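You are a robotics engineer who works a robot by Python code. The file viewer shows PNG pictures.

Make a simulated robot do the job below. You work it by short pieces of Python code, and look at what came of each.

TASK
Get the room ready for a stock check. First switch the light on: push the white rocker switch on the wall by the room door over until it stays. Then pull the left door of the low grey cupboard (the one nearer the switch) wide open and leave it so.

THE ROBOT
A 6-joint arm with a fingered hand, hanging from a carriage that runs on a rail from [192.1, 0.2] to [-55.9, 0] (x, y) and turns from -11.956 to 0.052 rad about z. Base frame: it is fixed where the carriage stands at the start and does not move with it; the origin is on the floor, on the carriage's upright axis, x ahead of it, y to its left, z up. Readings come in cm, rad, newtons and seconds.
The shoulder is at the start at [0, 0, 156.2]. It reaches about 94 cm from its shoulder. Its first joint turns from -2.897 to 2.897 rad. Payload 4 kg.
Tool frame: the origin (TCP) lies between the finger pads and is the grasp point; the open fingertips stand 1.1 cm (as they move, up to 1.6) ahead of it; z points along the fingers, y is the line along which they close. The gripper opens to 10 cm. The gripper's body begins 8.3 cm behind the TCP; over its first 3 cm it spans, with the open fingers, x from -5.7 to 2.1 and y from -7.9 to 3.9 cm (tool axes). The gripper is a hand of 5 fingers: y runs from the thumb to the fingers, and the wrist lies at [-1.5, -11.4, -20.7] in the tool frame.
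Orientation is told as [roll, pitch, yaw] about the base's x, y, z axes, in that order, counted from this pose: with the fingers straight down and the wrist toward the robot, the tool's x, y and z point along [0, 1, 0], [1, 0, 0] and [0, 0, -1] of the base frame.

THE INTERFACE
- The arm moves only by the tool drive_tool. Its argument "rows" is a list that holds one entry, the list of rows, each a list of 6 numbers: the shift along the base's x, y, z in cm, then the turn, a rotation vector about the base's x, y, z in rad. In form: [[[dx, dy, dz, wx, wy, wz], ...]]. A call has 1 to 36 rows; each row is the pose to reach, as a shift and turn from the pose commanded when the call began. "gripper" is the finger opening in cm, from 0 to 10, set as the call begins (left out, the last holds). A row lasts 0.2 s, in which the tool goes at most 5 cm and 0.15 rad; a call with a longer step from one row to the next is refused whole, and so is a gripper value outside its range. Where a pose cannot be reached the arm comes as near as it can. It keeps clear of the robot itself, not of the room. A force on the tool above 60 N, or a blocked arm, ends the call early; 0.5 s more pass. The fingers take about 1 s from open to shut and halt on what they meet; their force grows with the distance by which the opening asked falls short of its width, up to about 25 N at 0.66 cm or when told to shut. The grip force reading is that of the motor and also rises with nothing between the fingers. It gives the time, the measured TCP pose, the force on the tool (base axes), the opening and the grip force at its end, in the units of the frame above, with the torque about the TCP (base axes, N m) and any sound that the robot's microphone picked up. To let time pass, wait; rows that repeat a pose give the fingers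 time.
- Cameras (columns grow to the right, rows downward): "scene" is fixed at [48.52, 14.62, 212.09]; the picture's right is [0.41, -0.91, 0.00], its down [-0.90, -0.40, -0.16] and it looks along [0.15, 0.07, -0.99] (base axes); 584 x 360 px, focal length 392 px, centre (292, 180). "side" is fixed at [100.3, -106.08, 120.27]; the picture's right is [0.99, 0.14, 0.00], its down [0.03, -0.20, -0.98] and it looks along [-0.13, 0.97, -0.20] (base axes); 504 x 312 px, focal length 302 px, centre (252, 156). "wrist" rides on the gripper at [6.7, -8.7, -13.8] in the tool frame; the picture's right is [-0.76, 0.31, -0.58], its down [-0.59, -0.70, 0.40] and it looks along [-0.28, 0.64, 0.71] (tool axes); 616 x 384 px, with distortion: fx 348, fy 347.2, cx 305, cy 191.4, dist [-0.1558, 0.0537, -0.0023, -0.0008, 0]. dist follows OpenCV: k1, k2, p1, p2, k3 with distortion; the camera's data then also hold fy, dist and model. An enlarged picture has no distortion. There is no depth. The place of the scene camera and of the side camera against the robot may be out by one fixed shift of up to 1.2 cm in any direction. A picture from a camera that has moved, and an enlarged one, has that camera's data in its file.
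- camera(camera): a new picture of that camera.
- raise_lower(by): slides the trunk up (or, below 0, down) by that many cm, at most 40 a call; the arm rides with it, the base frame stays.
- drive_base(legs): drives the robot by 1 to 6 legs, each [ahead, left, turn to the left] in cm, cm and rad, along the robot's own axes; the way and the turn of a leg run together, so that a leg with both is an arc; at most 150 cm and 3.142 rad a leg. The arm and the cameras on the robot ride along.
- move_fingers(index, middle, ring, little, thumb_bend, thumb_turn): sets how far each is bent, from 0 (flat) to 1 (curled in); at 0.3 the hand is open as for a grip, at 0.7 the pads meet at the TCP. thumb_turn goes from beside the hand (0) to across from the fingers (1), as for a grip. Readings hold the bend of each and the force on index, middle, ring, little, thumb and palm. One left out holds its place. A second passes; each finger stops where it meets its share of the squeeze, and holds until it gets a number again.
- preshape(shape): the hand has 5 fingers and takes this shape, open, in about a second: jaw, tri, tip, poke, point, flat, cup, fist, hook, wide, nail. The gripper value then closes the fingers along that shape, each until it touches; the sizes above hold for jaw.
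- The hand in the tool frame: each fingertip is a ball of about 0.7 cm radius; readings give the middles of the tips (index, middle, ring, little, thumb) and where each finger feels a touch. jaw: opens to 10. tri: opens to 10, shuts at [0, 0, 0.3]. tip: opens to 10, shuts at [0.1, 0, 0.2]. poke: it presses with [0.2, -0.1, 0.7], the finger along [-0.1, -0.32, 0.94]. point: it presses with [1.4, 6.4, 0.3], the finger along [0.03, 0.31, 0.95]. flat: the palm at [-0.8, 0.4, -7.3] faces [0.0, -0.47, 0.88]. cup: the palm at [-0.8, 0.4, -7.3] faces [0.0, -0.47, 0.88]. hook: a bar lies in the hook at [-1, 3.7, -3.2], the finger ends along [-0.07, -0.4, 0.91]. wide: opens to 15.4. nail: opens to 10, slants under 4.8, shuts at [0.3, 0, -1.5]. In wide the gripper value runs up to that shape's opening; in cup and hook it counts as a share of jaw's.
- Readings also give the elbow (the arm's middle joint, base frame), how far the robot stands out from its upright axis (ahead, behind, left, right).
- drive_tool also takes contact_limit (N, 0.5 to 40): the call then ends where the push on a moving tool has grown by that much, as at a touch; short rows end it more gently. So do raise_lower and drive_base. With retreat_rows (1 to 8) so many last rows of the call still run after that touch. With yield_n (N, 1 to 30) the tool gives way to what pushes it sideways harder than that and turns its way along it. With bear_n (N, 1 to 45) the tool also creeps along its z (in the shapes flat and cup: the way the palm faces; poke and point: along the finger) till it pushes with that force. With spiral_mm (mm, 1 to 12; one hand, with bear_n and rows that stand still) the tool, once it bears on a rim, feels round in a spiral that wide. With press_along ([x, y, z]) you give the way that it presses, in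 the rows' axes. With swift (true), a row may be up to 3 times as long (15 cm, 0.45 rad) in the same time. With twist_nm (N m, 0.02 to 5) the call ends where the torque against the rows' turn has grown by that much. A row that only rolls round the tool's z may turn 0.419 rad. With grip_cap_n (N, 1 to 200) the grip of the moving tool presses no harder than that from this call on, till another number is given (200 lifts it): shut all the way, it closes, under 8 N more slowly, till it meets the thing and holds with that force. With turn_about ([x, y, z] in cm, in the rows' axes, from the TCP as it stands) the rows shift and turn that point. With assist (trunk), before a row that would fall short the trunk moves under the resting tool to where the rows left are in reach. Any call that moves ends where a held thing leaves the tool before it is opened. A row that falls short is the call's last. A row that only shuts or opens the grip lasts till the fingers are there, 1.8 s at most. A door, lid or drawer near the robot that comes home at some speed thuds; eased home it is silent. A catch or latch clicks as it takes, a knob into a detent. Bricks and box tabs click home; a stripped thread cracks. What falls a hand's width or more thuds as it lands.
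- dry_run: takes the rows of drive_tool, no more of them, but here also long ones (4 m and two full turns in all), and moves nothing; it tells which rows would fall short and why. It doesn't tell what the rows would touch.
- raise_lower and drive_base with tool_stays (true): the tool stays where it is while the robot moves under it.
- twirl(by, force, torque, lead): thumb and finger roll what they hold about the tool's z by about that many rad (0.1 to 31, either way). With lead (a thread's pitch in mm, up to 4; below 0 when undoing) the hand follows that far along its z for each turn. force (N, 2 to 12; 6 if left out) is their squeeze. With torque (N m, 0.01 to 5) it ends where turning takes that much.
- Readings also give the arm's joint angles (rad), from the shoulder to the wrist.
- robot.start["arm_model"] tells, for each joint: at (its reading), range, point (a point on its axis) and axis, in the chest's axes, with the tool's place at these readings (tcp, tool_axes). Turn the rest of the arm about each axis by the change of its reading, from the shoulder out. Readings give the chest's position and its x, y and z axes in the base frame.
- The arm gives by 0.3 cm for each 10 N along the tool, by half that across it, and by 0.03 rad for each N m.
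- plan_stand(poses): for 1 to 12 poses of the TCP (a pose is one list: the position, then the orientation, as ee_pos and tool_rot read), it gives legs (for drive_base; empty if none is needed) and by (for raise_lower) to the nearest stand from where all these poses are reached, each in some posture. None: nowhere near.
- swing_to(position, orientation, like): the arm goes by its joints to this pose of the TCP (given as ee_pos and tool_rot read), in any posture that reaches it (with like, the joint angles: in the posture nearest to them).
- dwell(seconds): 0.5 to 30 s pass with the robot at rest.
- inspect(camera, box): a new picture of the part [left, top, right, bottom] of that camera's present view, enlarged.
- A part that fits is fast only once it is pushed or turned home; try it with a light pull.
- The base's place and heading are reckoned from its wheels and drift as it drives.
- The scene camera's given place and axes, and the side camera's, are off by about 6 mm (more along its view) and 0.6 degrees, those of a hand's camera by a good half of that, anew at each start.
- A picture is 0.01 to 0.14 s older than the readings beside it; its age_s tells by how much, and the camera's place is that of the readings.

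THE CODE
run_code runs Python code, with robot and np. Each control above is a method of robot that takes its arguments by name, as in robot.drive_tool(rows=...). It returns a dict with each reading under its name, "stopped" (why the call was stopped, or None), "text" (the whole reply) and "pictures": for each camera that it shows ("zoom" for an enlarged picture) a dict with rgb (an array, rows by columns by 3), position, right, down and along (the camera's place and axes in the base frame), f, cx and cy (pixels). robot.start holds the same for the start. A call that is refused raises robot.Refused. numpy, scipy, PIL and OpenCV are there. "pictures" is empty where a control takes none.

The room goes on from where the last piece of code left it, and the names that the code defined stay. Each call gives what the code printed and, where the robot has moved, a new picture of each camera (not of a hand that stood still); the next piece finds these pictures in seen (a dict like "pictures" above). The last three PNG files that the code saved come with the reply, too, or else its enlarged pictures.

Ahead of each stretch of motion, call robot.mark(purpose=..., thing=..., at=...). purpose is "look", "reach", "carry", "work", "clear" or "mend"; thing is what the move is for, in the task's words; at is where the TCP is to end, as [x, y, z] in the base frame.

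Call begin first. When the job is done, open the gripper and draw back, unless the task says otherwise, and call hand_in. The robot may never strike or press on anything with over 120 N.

Request:
begin()

```text
The code runs in /workdir/runs/start0.
time: 0.0
ee_pos: [25.01, 40.78, 98.2]
tool_rot: [0.0, 0.001, 0.001]
contact_force: [-0.2, -0.7, -0.8]
torque: [-0.01, 0.01, -0.04]
width: 10.0
grasp_force: 0.0
shape: jaw
bend: [0.3, 0.3, 0.3, 0.3, 0.3, 0.98]
finger forces: [0.0, 0.0, 0.0, 0.0, 0.0, 0.1]
fingertips: [[0.64, 5.47, 0.03], [-1.12, 5.76, 0.43], [-2.78, 5.67, -0.07], [-4.34, 5.4, -2.03], [-0.07, -5.76, 0.22]]
joint angles: [-1.424, 0.311, 0.0, 1.285, 1.456, -0.929, -0.038]
elbow: [2.28, 14.71, 121.91]
trunk travel left (down, up): [-51.5, 8.5]
robot x, y, heading: [-0.05, -0.05, 0.001]
stands out: [32.1, 9.4, 49.3, 9.4]
chest position: [-0.05, 0.08, 156.19]
chest axes: [[1.0, 0.0, 0.0], [0.0, 1.0, 0.0], [0.0, 0.0, 1.0]]
at 0 s; pictures: scene, wrist, side
```

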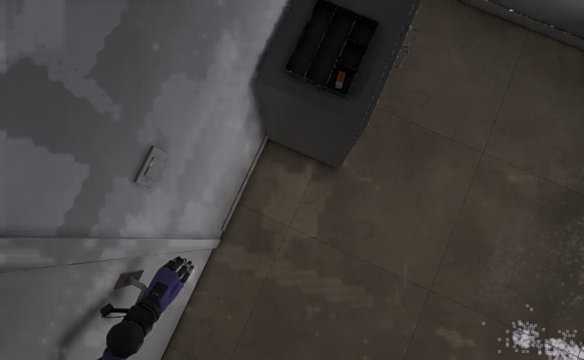

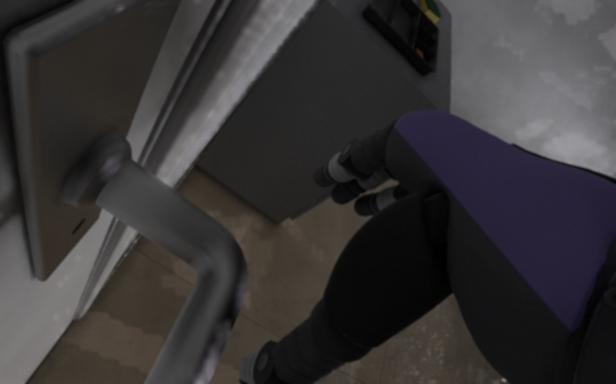

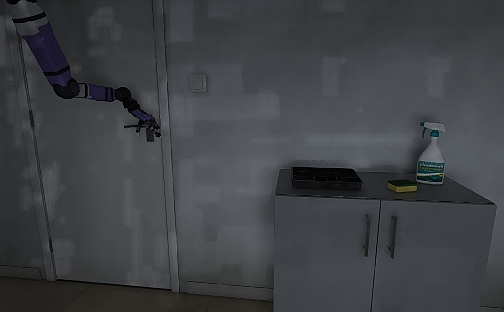

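```python
import json
from PIL import Image
s=robot.start
for k,v in s.items():
    if k not in('pictures','text'): print(k,v)
for k,p in s['pictures'].items():
    print(k,{a:b for a,b in p.items() if a!='rgb'})
def save(p,name,g=1.0,sc=1):
    im=np.clip(255*(p['rgb']/255.)**g,0,255).astype(np.uint8)
    im=Image.fromarray(im)
    if sc!=1: im=im.resize((im.width*sc,im.height*sc),Image.BICUBIC)
    im.save(name)
Z={}
Z['s_sw']=robot.inspect(camera='side',box=[160,58,240,108])['pictures']['zoom']
Z['c_sw']=robot.inspect(camera='scene',box=[105,135,202,195])['pictures']['zoom']
Z['s_h']=robot.inspect(camera='side',box=[320,195,440,270])['pictures']['zoom']
for k in Z:
    print(k,{a:b for a,b in Z[k].items() if a!='rgb'},Z[k]['rgb'].shape)
    save(Z[k],k+'.png',0.6,2)
```

```text
stopped None
time 0.0
ee_pos [25.01, 40.78, 98.2]
tool_rot [0.0, 0.001, 0.001]
contact_force [-0.2, -0.7, -0.8]
torque [-0.01, 0.01, -0.04]
width 10.0
grasp_force 0.0
shape jaw
bend [0.3, 0.3, 0.3, 0.3, 0.3, 0.98]
finger forces [0.0, 0.0, 0.0, 0.0, 0.0, 0.1]
fingertips [[0.64, 5.47, 0.03], [-1.12, 5.76, 0.43], [-2.78, 5.67, -0.07], [-4.34, 5.4, -2.03], [-0.07, -5.76, 0.22]]
joint angles [-1.424, 0.311, 0.0, 1.285, 1.456, -0.929, -0.038]
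elbow [2.28, 14.71, 121.91]
trunk travel left (down, up) [-51.5, 8.5]
robot x, y, heading [-0.05, -0.05, 0.001]
stands out [32.1, 9.4, 49.3, 9.4]
chest position [-0.05, 0.08, 156.19]
chest axes [[1.0, 0.0, 0.0], [0.0, 1.0, 0.0], [0.0, 0.0, 1.0]]
arm_model {'at': [-1.42489, 0.31032, 0.0, 1.28456, 1.45595, -0.92921, -0.03892], 'range': [[-2.86234, 2.86234], [-1.15192, 2.16421], [0.0, 0.0], [0.03491, 2.56563], [-1.46608, 1.46608], [-2.00713, 2.00713], [-3.00197, 3.00197]], 'point': [[0.0, 0.0, 10.28], [0.0, 0.0, 0.0], [0.49, 3.36, -10.6], [2.17, 14.75, -34.2], [5.81, 39.53, -37.35], [13.62, 39.29, -37.32], [17.82, 39.3, -42.92]], 'axis': [[0.0, 0.0, -1.0], [0.9894, -0.1454, 0.0], [0.0, 0.0, 0.0], [0.9894, -0.1454, 0.0], [0.0035, 0.0238, -0.9997], [-0.031, -0.9992, -0.0239], [0.601, 0.0005, -0.7993]], 'slides': [False, False, False, False, False, False, False], 'tcp': [25.02, 40.8, -58.03], 'tool_axes': [[-0.0002, 1.0, 0.0005], [1.0, 0.0002, -0.0011], [-0.0011, 0.0004, -1.0]]}
scene {'position': array([ 48.52,  14.62, 212.09]), 'right': array([ 0.4099, -0.9121,  0.    ]), 'down': array([-0.9005, -0.4047, -0.1591]), 'along': array([ 0.1451,  0.0652, -0.9873]), 'f': 392.0, 'cx': 292.0, 'cy': 180.0, 'age_s': 0.021}
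wrist {'position': array([ 16.57,  47.54, 111.87]), 'right': array([ 0.3063, -0.7582,  0.5756]), 'down': array([-0.7035, -0.5877, -0.3996]), 'along': array([ 0.6412, -0.2826, -0.7134]), 'f': 348.0, 'cx': 305.0, 'cy': 191.4, 'fy': 347.2, 'dist': array([-0.1558,  0.0537, -0.0023, -0.0008,  0.    ]), 'model': 'radial', 'age_s': 0.033}
side {'position': array([ 100.3 , -106.08,  120.27]), 'right': array([0.9906, 0.1366, 0.    ]), 'down': array([ 0.0279, -0.2023, -0.9789]), 'along': array([-0.1337,  0.9697, -0.2042]), 'f': 302.0, 'cx': 252.0, 'cy': 156.0, 'age_s': 0.045}
s_sw {'position': array([ 100.3 , -106.08,  120.27]), 'right': array([0.9906, 0.1366, 0.    ]), 'down': array([ 0.0279, -0.2023, -0.9789]), 'along': array([-0.1337,  0.9697, -0.2042]), 'f': 1884.5, 'cx': 576.5, 'cy': 611.5, 'age_s': 0.045} (312, 504, 3)
c_sw {'position': array([ 48.52,  14.62, 212.09]), 'right': array([ 0.4099, -0.9121,  0.    ]), 'down': array([-0.9005, -0.4047, -0.1591]), 'along': array([ 0.1451,  0.0652, -0.9873]), 'f': 2352.1, 'cx': 1123.0, 'cy': 270.0, 'age_s': 0.021} (360, 584, 3)
s_h {'position': array([ 100.3 , -106.08,  120.27]), 'right': array([0.9906, 0.1366, 0.    ]), 'down': array([ 0.0279, -0.2023, -0.9789]), 'along': array([-0.1337,  0.9697, -0.2042]), 'f': 1256.3, 'cx': -280.5, 'cy': -162.2, 'age_s': 0.045} (312, 504, 3)
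at 0 s; pictures: s_sw.png, c_sw.png, s_h.png
```

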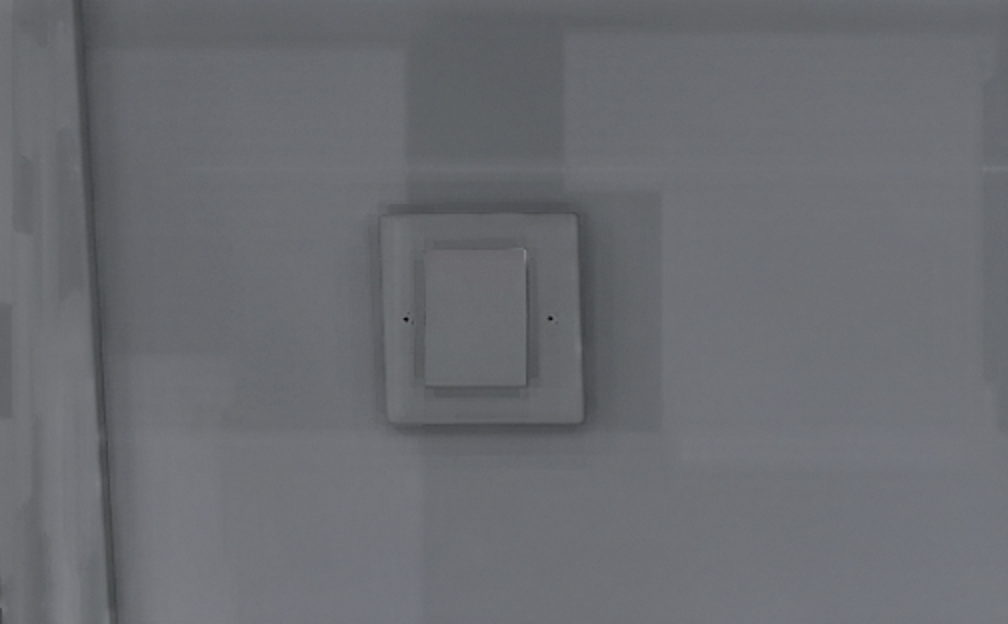

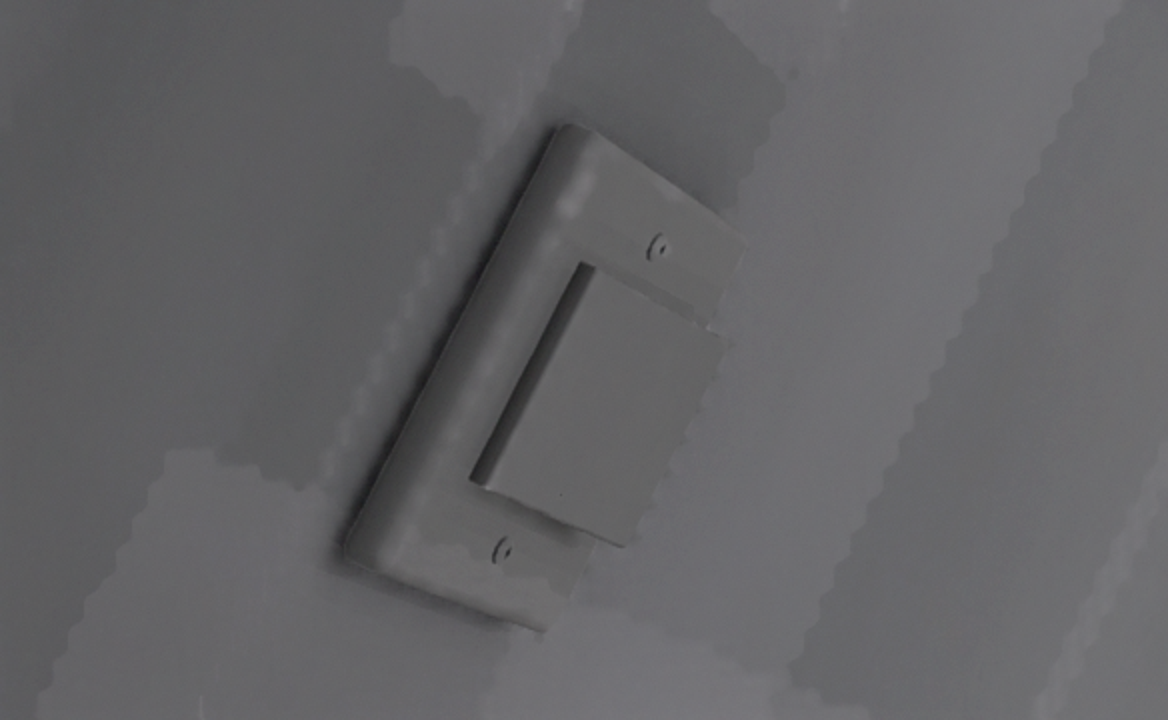

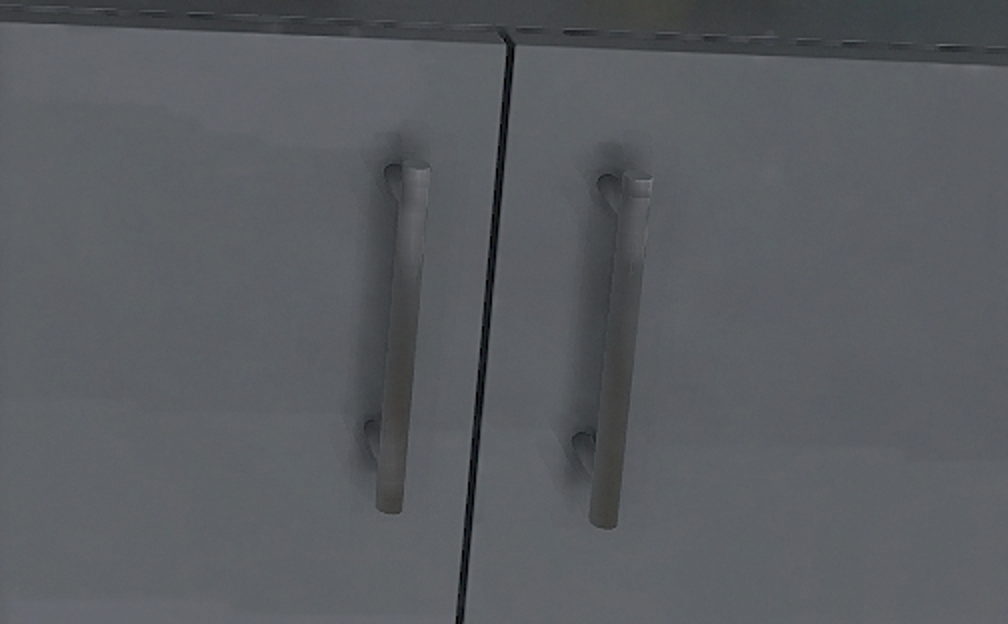

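```python
def ray(p,u,v):
    if p.get('dist') is not None and 'dist' in p:
        import cv2
        K=np.array([[p['f'],0,p['cx']],[0,p['fy'],p['cy']],[0,0,1]])
        x,y=cv2.undistortPoints(np.array([[[u,v]]],float),K,np.array(p['dist']))[0,0]
    else:
        x=(u-p['cx'])/p['f'];y=(v-p['cy'])/p['f']
    d=p['along']+x*p['right']+y*p['down']
    return np.array(p['position'],float),d/np.linalg.norm(d)
def tri(*rs):
    A=np.zeros((3,3));b=np.zeros(3)
    for o,d in rs:
        M=np.eye(3)-np.outer(d,d);A+=M;b+=M@o
    x=np.linalg.solve(A,b)
    return x.round(2),[round(float(np.linalg.norm((np.eye(3)-np.outer(d,d))@(x-o))),2) for o,d in rs]
def hit(r,ax,val):
    o,d=r;return (o+d*(val-o[ax])/d[ax]).round(2)
def proj(p,X):
    X=np.array(X,float)-p['position'];z=X@p['along']
    x,y=X@p['right']/z,X@p['down']/z
    if 'dist' in p and p['dist'] is not None:
        k1,k2,p1,p2,k3=p['dist'];r2=x*x+y*y;k=1+k1*r2+k2*r2*r2
        x,y=x*k+2*p1*x*y+p2*(r2+2*x*x),y*k+p1*(r2+2*y*y)+2*p2*x*y
        return np.array([p['cx']+p['f']*x,p['cy']+p['fy']*y]).round(1)
    return np.array([p['cx']+p['f']*x,p['cy']+p['f']*y]).round(1)
for n,a,b in [('screwL',(406,319),(505,550)),('screwR',(550,318),(660,247)),('rTL',(425,250),(487,487)),('rTR',(526,249),(597,267)),('rBL',(426,386),(625,546)),('rBR',(526,386),(729,338))]:
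    print(n,tri(ray(Z['s_sw'],a[0]/2,a[1]/2),ray(Z['c_sw'],b[0]/2,b[1]/2)))
Z['c_cb']=robot.inspect(camera='scene',box=[230,0,520,180])['pictures']['zoom']
Z['c_h']=robot.inspect(camera='scene',box=[355,5,452,65])['pictures']['zoom']
Z['s_cb']=robot.inspect(camera='side',box=[255,157,504,312])['pictures']['zoom']
for k in ['c_cb','c_h','s_cb']:
    save(Z[k],k+'.png',0.55,2)
```

```text
screwL (array([ 47.55,  49.93, 125.11]), [0.24, 0.24])
screwR (array([ 53.83,  49.91, 125.15]), [0.31, 0.31])
rTL (array([ 48.52,  49.66, 127.88]), [0.18, 0.18])
rTR (array([ 52.9 ,  49.68, 127.91]), [0.25, 0.25])
rBL (array([ 48.58,  48.98, 122.36]), [0.2, 0.2])
rBR (array([ 52.96,  48.99, 122.38]), [0.29, 0.29])
at 0 s; pictures: c_cb.png, c_h.png, s_cb.png
```

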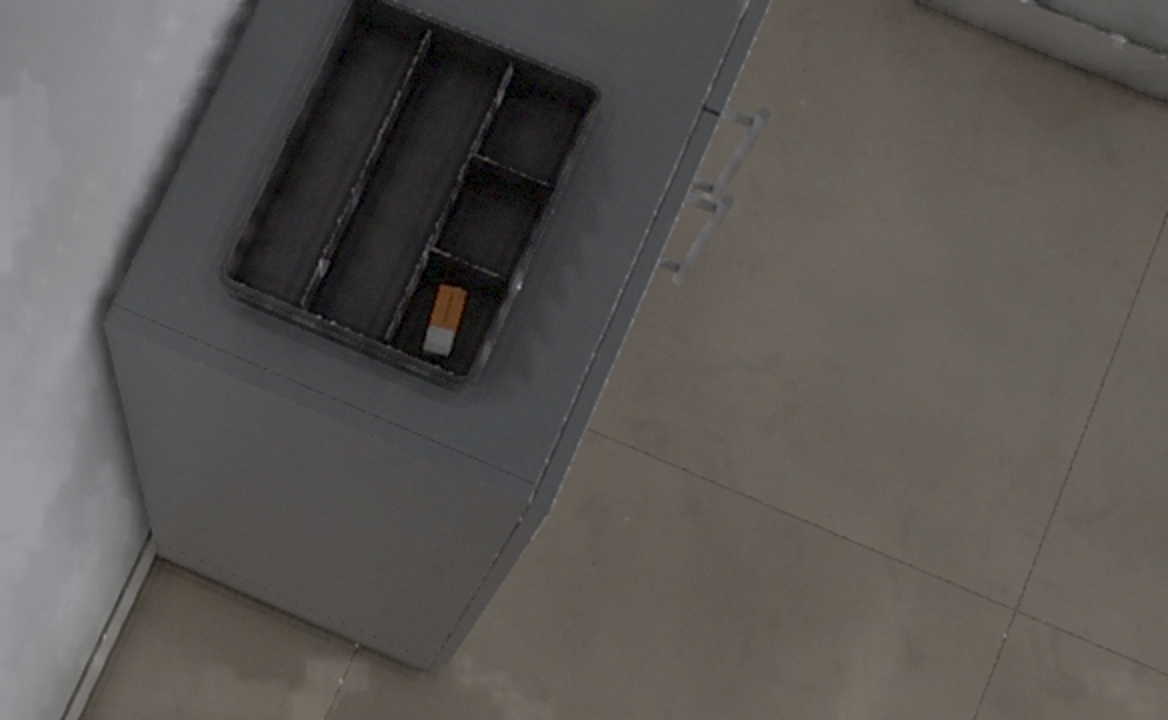

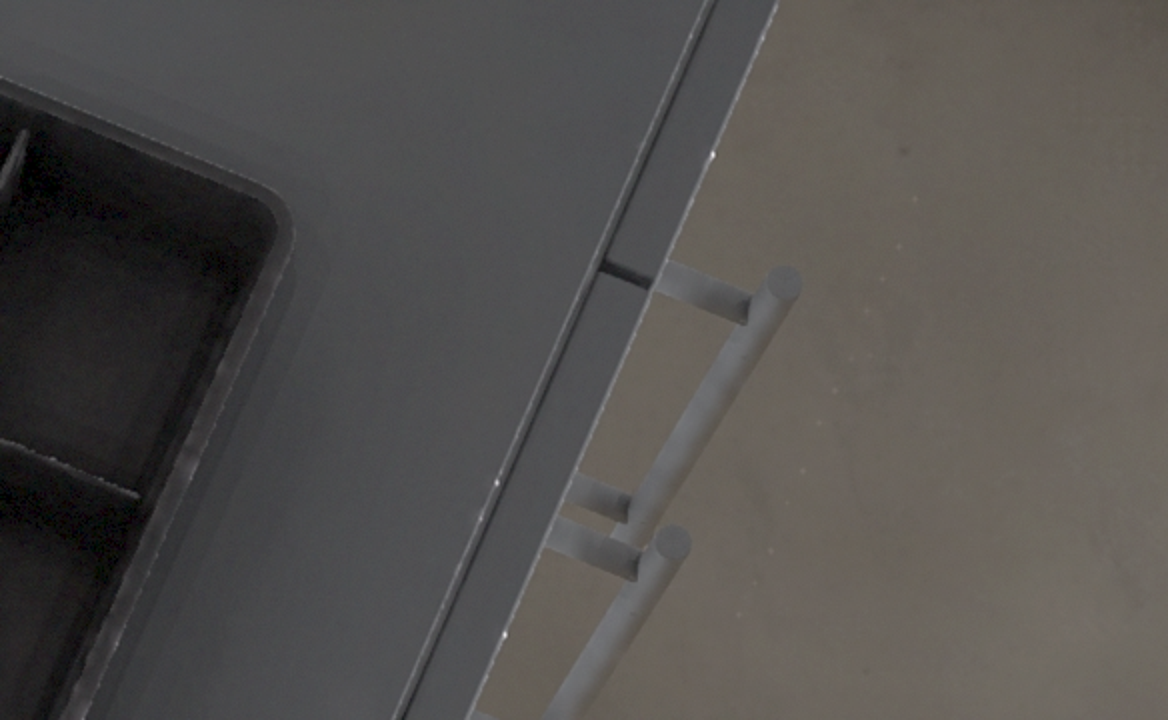

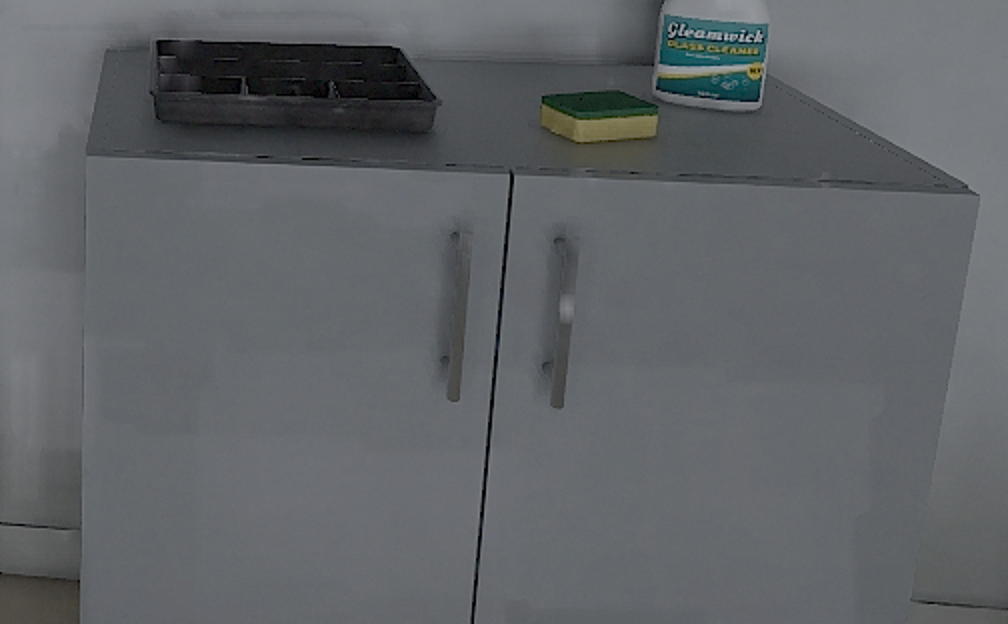

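```python
def R2(k,u,v): return ray(Z[k],u/2,v/2)
print('L top',tri(R2('s_h',416,164),R2('c_h',673,543)))
print('R top',tri(R2('s_h',638,175),R2('c_h',785,283)))
print('L bot',tri(R2('s_h',389,510),R2('c_cb',677,277)))
print('gap front top',tri(R2('s_h',511,44),R2('c_h',651,286)))
print('gap back top',tri(R2('s_h',501,30),R2('c_h',604,265)))
print('door TL front',tri(R2('s_cb',87,156),R2('c_cb',549,513)))
print('cab TL back',tri(R2('s_cb',106,49),R2('c_cb',106,320)))
print('floor corner',hit(R2('c_cb',437,670),2,0),hit(R2('c_cb',157,557),2,0))
print('thing at top right',hit(R2('c_cb',918,5),2,0),hit(R2('c_cb',1165,100),2,0))
print('door TR',hit(R2('s_cb',979,195),1,10))
Z['c_d']=robot.inspect(camera='scene',box=[70,235,264,355])['pictures']['zoom']
Z['s_d']=robot.inspect(camera='side',box=[70,75,191,150])['pictures']['zoom']
Z['c_r']=robot.inspect(camera='scene',box=[400,0,584,113])['pictures']['zoom']
for k in ['c_d','s_d','c_r']:
    save(Z[k],k+'.png',0.55,2)
```

```text
L top (array([129.66,   3.45,  76.79]), [0.87, 0.87])
R top (array([139.02,   3.49,  76.84]), [0.91, 0.91])
L bot (array([129.91,   3.69,  59.86]), [0.96, 0.96])
gap front top (array([134.37,   7.46,  81.19]), [0.88, 0.88])
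gap back top (array([134.34,   9.  ,  81.32]), [0.89, 0.89])
door TL front (array([94.38,  7.2 , 80.9 ]), [0.5, 0.5])
cab TL back (array([94.41, 49.53, 81.07]), [0.67, 0.67])
floor corner [96.49  8.25  0.  ] [95.25 50.13  0.  ]
thing at top right [217.73 -17.3    0.  ] [218.27 -55.56   0.  ]
door TR [174.99  10.    79.88]
at 0 s; pictures: c_d.png, s_d.png, c_r.png
```

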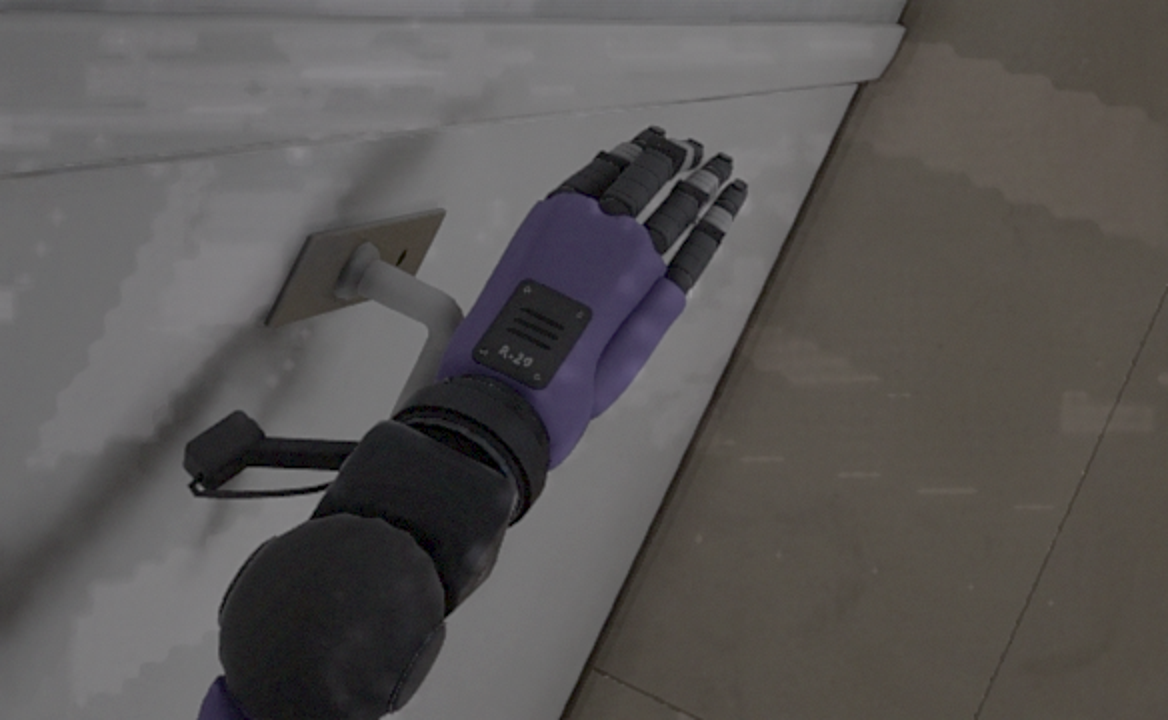

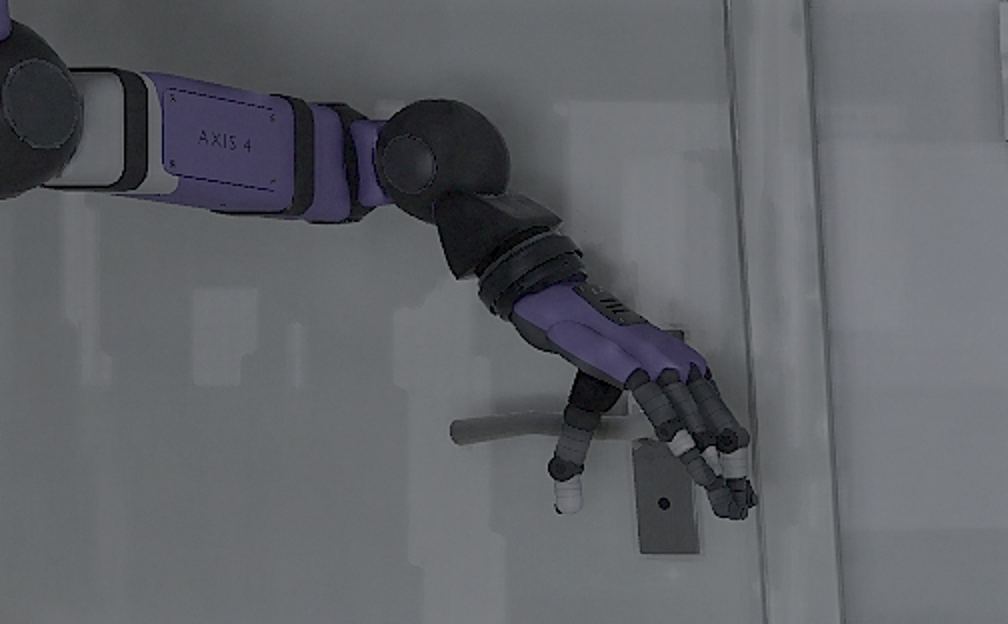

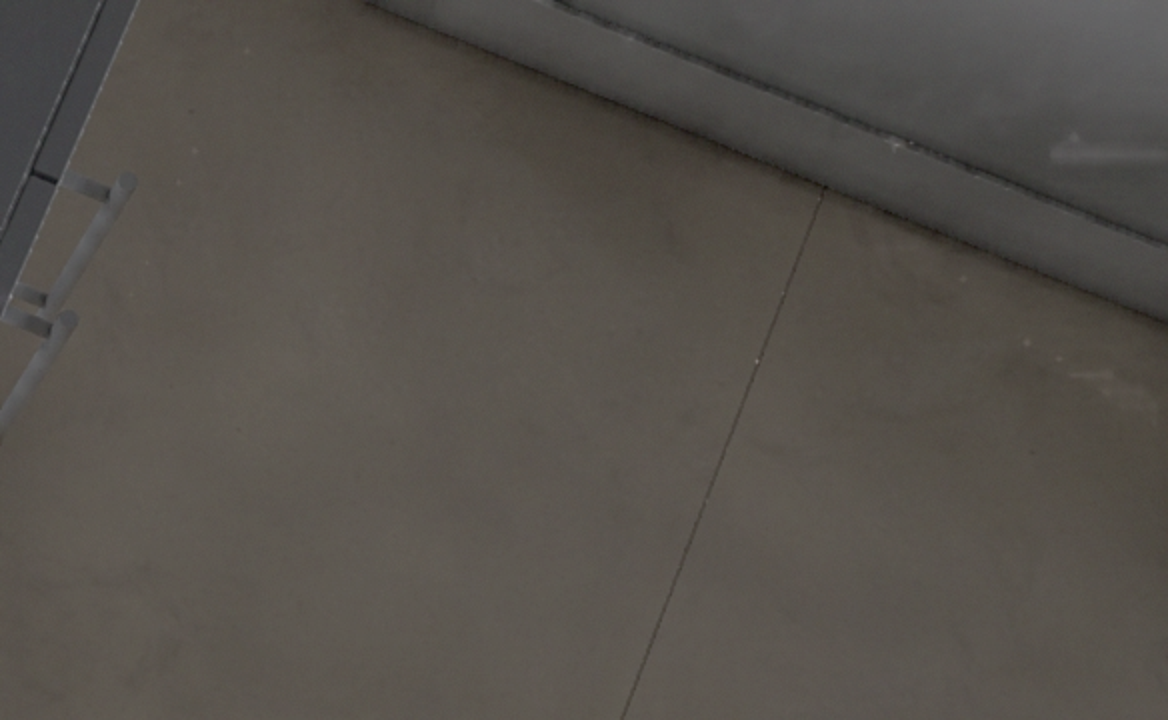

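```python
from scipy.spatial.transform import Rotation as Ro
from scipy.optimize import least_squares
from PIL import ImageDraw
AM=s['arm_model'];q0=np.array(AM['at']);PT=np.array(AM['point']);AX=np.array(AM['axis']);RG=np.array(AM['range'])
R0=np.array([[0,1,0],[1,0,0],[0,0,-1.]]).T
def Rt(rpy): return Ro.from_euler('xyz',rpy).as_matrix()@R0
def rpy_of(R): return Ro.from_matrix(R@R0.T).as_euler('xyz')
def fk(q):
    R=np.eye(3);t=np.zeros(3);pts=[]
    for i in range(7):
        pts.append(R@PT[i]+t)
        if i==2: continue
        Ri=Ro.from_rotvec(AX[i]/np.linalg.norm(AX[i])*(q[i]-q0[i])).as_matrix()
        t=R@(PT[i]-Ri@PT[i])+t;R=R@Ri
    return R@np.array(AM['tcp'])+t,R@np.array(AM['tool_axes']).T,np.array(pts)
IDX=[0,1,3,4,5,6]
def ik(p,R,ch,qi):
    def f(x):
        q=np.zeros(7);q[IDX]=x;a,b,_=fk(q)
        return np.r_[a+ch-p,30*Ro.from_matrix(b@R.T).as_rotvec()]
    x0=np.clip(np.array(qi)[IDX],RG[IDX,0]+1e-3,RG[IDX,1]-1e-3)
    r=least_squares(f,x0,bounds=(RG[IDX,0],RG[IDX,1]),xtol=1e-6,ftol=1e-6)
    q=np.zeros(7);q[IDX]=r.x
    return q,np.linalg.norm(r.fun)
def tips(r):
    R=Rt(r['tool_rot']);return np.array(r['ee_pos'])+np.array(r['fingertips'])@R.T
def overlay(p,pts,name,g=0.55,sc=2,rad=0.7):
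    im=Image.fromarray(np.clip(255*(p['rgb']/255.)**g,0,255).astype(np.uint8));im=im.resize((im.width*sc,im.height*sc),Image.BICUBIC)
    d=ImageDraw.Draw(im)
    for X in pts:
        u,v=proj(p,X)*sc;r=rad*p['f']*sc/((np.array(X)-p['position'])@p['along'])
        d.ellipse([u-r,v-r,u+r,v+r],outline=(255,0,0))
    im.save(name)
T=tips(s);print(T)
Z['s_t']=robot.inspect(camera='side',box=[110,100,191,150])['pictures']['zoom']
Z['c_t']=robot.inspect(camera='scene',box=[125,245,222,305])['pictures']['zoom']
overlay(Z['s_t'],T,'a.png');overlay(Z['c_t'],T,'b.png');overlay(s['pictures']['wrist'],T,'c.png')
print('keyhole',tri(R2('s_d',664,504),R2('c_d',402,258)))
print('lever end',hit(R2('s_d',452,433),1,45.5), 'lever corner',hit(R2('c_d',452,318),2,104))
```

```text
[[ 30.47932453  41.42546965  98.16453002]
 [ 30.77068424  39.66576013  97.76424022]
 [ 30.68284433  38.00567146  98.26432997]
 [ 30.4163646   36.4454042  100.22459899]
 [ 19.24985576  40.70423982  97.98576011]]
keyhole (array([21.36, 51.03, 97.14]), [0.03, 0.03])
lever end [  9.91  45.5  102.32] lever corner [ 21.61  45.62 104.  ]
at 0 s; pictures: a.png, b.png, c.png
```

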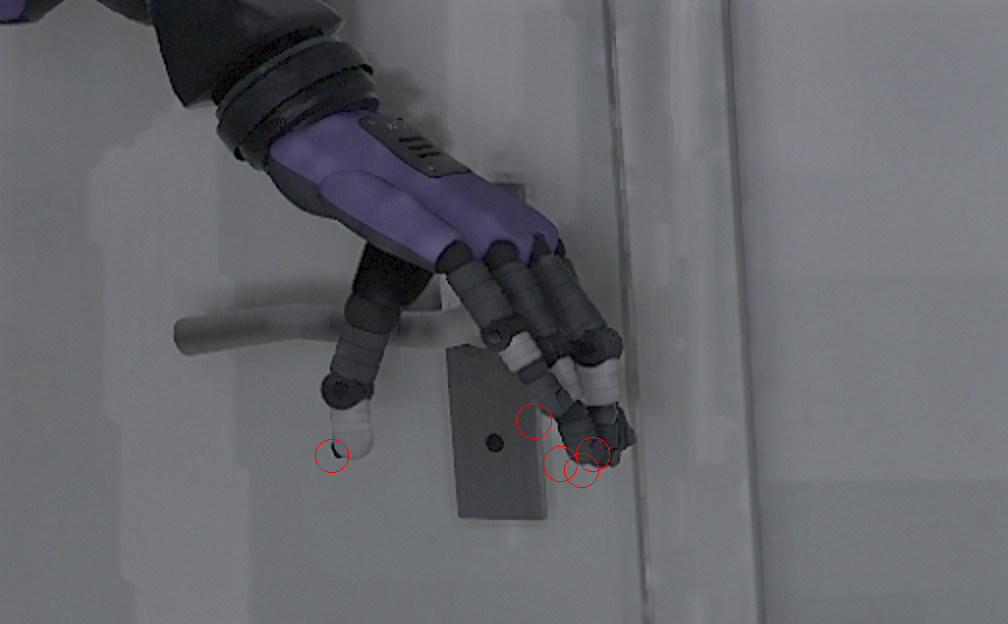

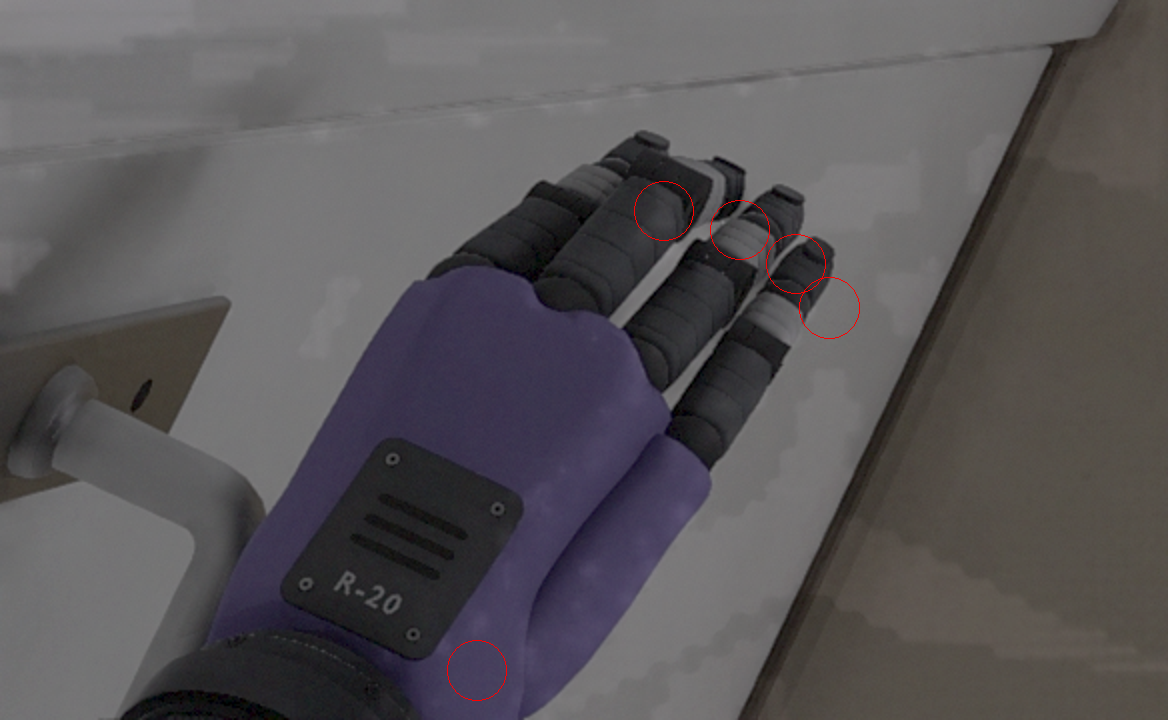

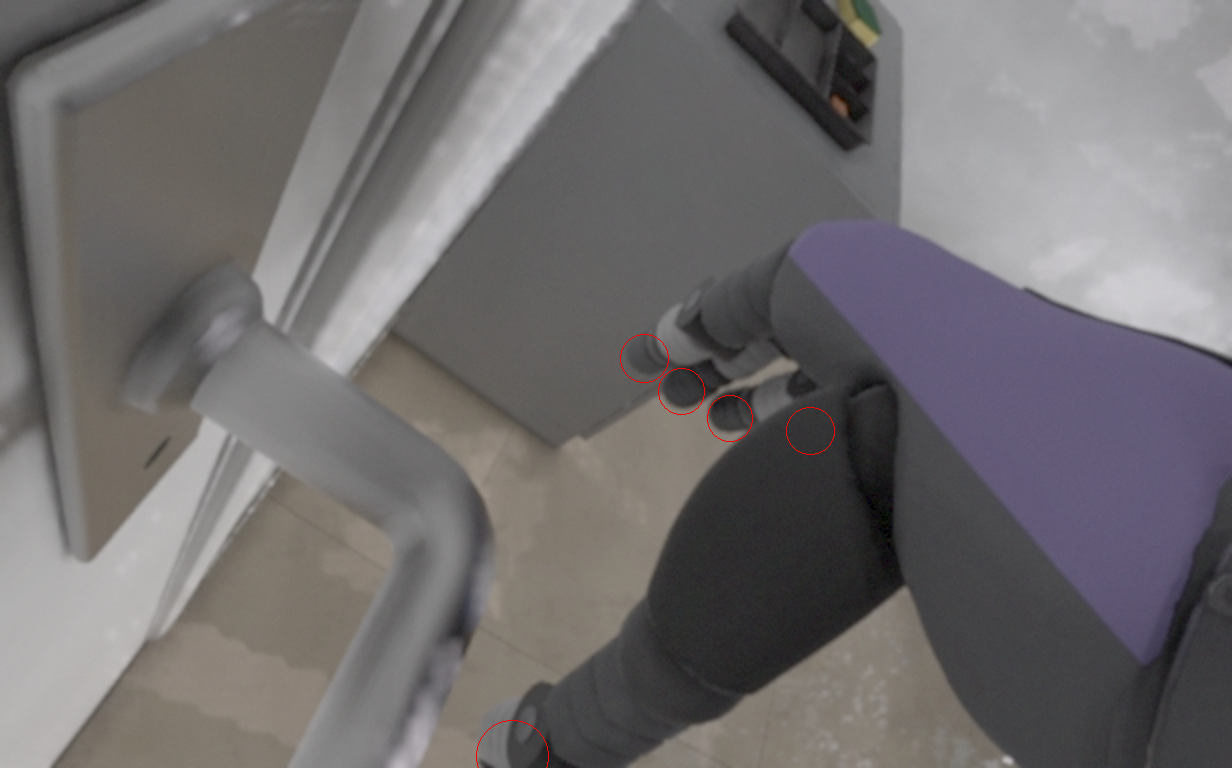

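```python
from scipy.spatial.transform import Slerp
def ease(n):
    t=np.linspace(0,1,n+1)[1:]
    return 0.5*(t*t*(3-2*t))+0.5*t
def mkrows(poses,p0,Rs):
    return [[list(map(float,np.r_[p-p0,Ro.from_matrix(R@Rs.T).as_rotvec()])) for p,R in poses]]
def path(p0,Ra,p1,Rb,n,ctrl=None):
    sl=Slerp([0,1],Ro.from_matrix([Ra,Rb]));out=[]
    for t in ease(n):
        p=(1-t)*p0+t*p1 if ctrl is None else (1-t)**2*p0+2*t*(1-t)*np.array(ctrl)+t*t*p1
        out.append((p,sl(min(t,1)).as_matrix()))
    return out
def steps(poses,p0,Ra):
    P=[p0]+[p for p,_ in poses];Rr=[Ra]+[R for _,R in poses]
    return max(np.linalg.norm(P[i+1]-P[i]) for i in range(len(poses))),max(np.linalg.norm(Ro.from_matrix(Rr[i+1]@Rr[i].T).as_rotvec()) for i in range(len(poses)))
p0=np.array(s['ee_pos']);Ra=Rt(s['tool_rot']);ch=np.array(s['chest position'])
TIP=np.array([1.4,6.4,0.3])
for rpy in ([1.57,0,0],[1.57,0,0.15],[1.57,0,0.3],[1.4,0,0.15],[1.3,0,0.2]):
    Rb=Rt(rpy);print(rpy,'finger',(Rb@[0.03,0.31,0.95]).round(2))
    for y in (41,49):
        p1=np.array([49.9,y,122.9])-Rb@TIP
        q,e=ik(p1,Rb,ch,[-0.7,0.6,0,1,0.3,0,1.5]);print('  ',p1.round(1),q.round(2),round(e,2))
Rb=Rt([1.45,0,0.15]);p1=np.array([49.9,41,122.9])-Rb@TIP
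ps=path(p0,Ra,p1,Rb,15,ctrl=[30,31,108]);print(steps(ps,p0,Ra))
q=q0
for p,R in ps:
    q,e=ik(p,R,ch,q);print(p.round(1),q.round(2),round(e,2))
print(robot.dry_run(rows=mkrows(ps,p0,Ra))['text'])
```

```text
[1.57, 0, 0] finger [0.31 0.95 0.03]
   [ 43.5  40.7 121.5] [-0.46  0.05  0.    1.66 -0.47 -0.13  1.63] 0.0
   [ 43.5  48.7 121.5] [-0.67  0.16  0.    1.52 -0.26 -0.11  1.6 ] 0.0
[1.57, 0, 0.15] finger [0.16 0.99 0.03]
   [ 43.6  39.7 121.5] [-0.32  0.12  0.    1.58 -0.76 -0.09  1.66] 0.0
   [ 43.6  47.7 121.5] [-0.53  0.22  0.    1.45 -0.55 -0.08  1.62] 0.0
[1.57, 0, 0.3] finger [0.02 1.   0.03]
   [ 43.9  38.8 121.5] [-0.22  0.23  0.    1.43 -1.01 -0.05  1.65] 0.0
   [ 43.9  46.8 121.5] [-0.42  0.31  0.    1.32 -0.81 -0.04  1.61] 0.0
[1.4, 0, 0.15] finger [ 0.17  0.98 -0.13]
   [ 43.7  39.5 121.6] [-0.31  0.13  0.    1.68 -0.79 -0.31  1.64] 0.0
   [ 43.7  47.5 121.6] [-0.52  0.22  0.    1.56 -0.57 -0.31  1.58] 0.0
[1.3, 0, 0.2] finger [ 0.12  0.97 -0.23]
   [ 43.8  39.1 121.6] [-0.28  0.18  0.    1.7  -0.91 -0.41  1.65] 0.0
   [ 43.8  47.1 121.6] [-0.48  0.26  0.    1.58 -0.68 -0.43  1.57] 0.0
(np.float64(2.6289347546687796), np.float64(0.1212402115611548))
[25.4 40.  99. ] [-1.4   0.25  0.    1.41  1.43 -0.94 -0.04] 0.0
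[ 26.   39.2 100. ] [-1.37  0.18  0.    1.54  1.38 -0.97 -0.02] 0.0
[ 26.7  38.2 101.3] [-1.32  0.1   0.    1.67  1.27 -0.99  0.05] 0.0
[ 27.6  37.4 102.7] [-1.25  0.01  0.    1.8   1.08 -1.02  0.19] 0.0
[ 28.7  36.6 104.3] [-1.14 -0.08  0.    1.9   0.79 -1.03  0.4 ] 0.0
[ 30.   36.  106.1] [-0.97 -0.14  0.    1.97  0.4  -1.01  0.67] 0.0
[ 31.4  35.7 108. ] [-0.77 -0.17  0.    2.    0.01 -0.96  0.94] 0.0
[ 33.   35.6 109.9] [-0.6  -0.16  0.    2.   -0.32 -0.88  1.15] 0.0
[ 34.6  35.7 111.9] [-0.47 -0.13  0.    1.97 -0.54 -0.78  1.31] 0.0
[ 36.3  36.1 113.8] [-0.39 -0.09  0.    1.93 -0.67 -0.67  1.42] 0.0
[ 38.   36.7 115.7] [-0.34 -0.04  0.    1.88 -0.75 -0.57  1.5 ] 0.0
[ 39.7  37.4 117.5] [-0.32  0.01  0.    1.82 -0.78 -0.47  1.56] 0.0
[ 41.2  38.2 119.1] [-0.31  0.05  0.    1.76 -0.79 -0.38  1.6 ] 0.0
[ 42.6  38.9 120.5] [-0.31  0.1   0.    1.7  -0.79 -0.31  1.63] 0.0
[ 43.6  39.6 121.5] [-0.31  0.13  0.    1.65 -0.78 -0.25  1.65] 0.0
every row is in reach
fingertips at the last pose, as now bent (base frame): [[49.1, 40.5, 122.1], [49.2, 40.7, 120.4], [49.3, 40.1, 118.7], [49.3, 37.8, 117.5], [37.9, 39.0, 121.5]]
at 0 s; pictures: scene, wrist, side
```

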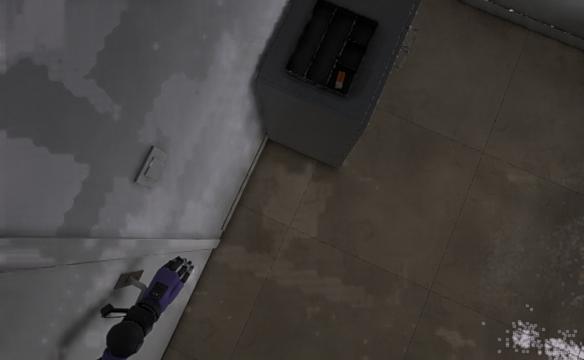

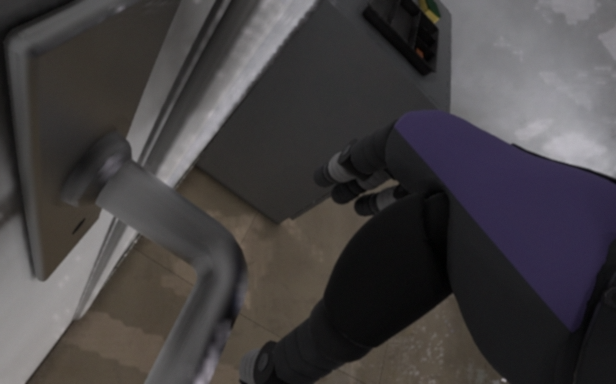

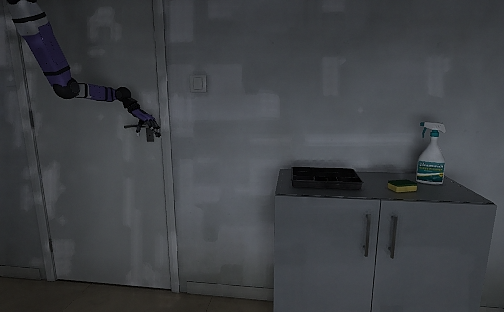

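```python
ps=path(p0,Ra,p1,Rb,17,ctrl=[30,31,108])
robot.mark(purpose='reach',thing='white rocker switch',at=[float(x) for x in p1])
r=robot.drive_tool(rows=mkrows(ps,p0,Ra));print(r['text'])
cmd_p,cmd_R=p1.copy(),Rb.copy()
if not r['stopped']:
    r=robot.preshape(shape='point');print(r['text'])
T=tips(r);print(T)
W1=robot.camera(camera='wrist')['pictures']['wrist']
Z['s_t2']=robot.inspect(camera='side',box=[155,60,236,110])['pictures']['zoom']
Z['c_t2']=robot.inspect(camera='scene',box=[125,140,232,206])['pictures']['zoom']
T2=T.copy()
overlay(Z['s_t2'],T,'a.png');overlay(Z['c_t2'],T,'b.png');overlay(W1,T,'c.png')
```

```text
time: 3.9
ee_pos: [43.73, 39.73, 121.41]
tool_rot: [1.45, -0.001, 0.154]
contact_force: [-0.3, -0.8, 0.8]
torque: [0.02, 0.01, -0.02]
width: 10.0
grasp_force: 0.1
shape: jaw
bend: [0.3, 0.3, 0.3, 0.3, 0.3, 0.98]
finger forces: [0.0, 0.1, 0.0, 0.0, 0.0, 0.0]
fingertips: [[0.64, 5.47, 0.03], [-1.12, 5.76, 0.43], [-2.78, 5.67, -0.07], [-4.34, 5.4, -2.03], [-0.07, -5.76, 0.22]]
joint angles: [-0.314, 0.131, 0.0, 1.642, -0.785, -0.241, 1.641]
elbow: [8.42, 2.59, 120.0]
joints allow a turn about the tool's z of: [0.873, -1.047]
trunk travel left (down, up): [-51.5, 8.5]
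robot x, y, heading: [-0.05, -0.05, 0.001]
stands out: [51.3, 9.4, 41.6, 9.4]
chest position: [-0.06, 0.08, 156.19]
chest axes: [[1.0, 0.0, -0.0001], [0.0, 1.0, 0.0], [0.0001, 0.0, 1.0]]
time: 5.5
ee_pos: [43.74, 39.72, 121.41]
tool_rot: [1.448, -0.001, 0.152]
contact_force: [-0.3, 1.1, 0.0]
torque: [-0.04, 0.0, 0.03]
width: 0.0
grasp_force: 0.2
shape: point
bend: [0.25, 0.96, 0.96, 0.94, 0.94, 0.57]
finger forces: [0.0, 0.0, 0.0, 0.1, 0.1, 0.0]
fingertips: [[1.44, 6.42, -0.38], [-1.02, -1.83, -3.8], [-2.43, -2.04, -4.26], [-3.67, -1.76, -4.61], [1.87, 3.32, -2.58]]
joint angles: [-0.314, 0.131, 0.0, 1.644, -0.784, -0.243, 1.639]
elbow: [8.03, 2.44, 120.24]
trunk travel left (down, up): [-51.5, 8.5]
robot x, y, heading: [-0.05, -0.05, 0.001]
stands out: [50.9, 9.4, 41.2, 9.4]
chest position: [-0.05, 0.08, 156.19]
chest axes: [[1.0, 0.0, 0.0], [0.0, 1.0, 0.0], [0.0, 0.0, 1.0]]
[[ 50.11491452  40.4934215  122.89212148]
 [ 42.52160427  35.59159283 120.86130509]
 [ 42.41063043  34.93800981 119.51805752]
 [ 42.76417011  34.48709261 118.3305461 ]
 [ 47.3726006   37.9177317  123.58525673]]
at 6 s; pictures: scene, wrist, side, a.png, b.png, c.png
```

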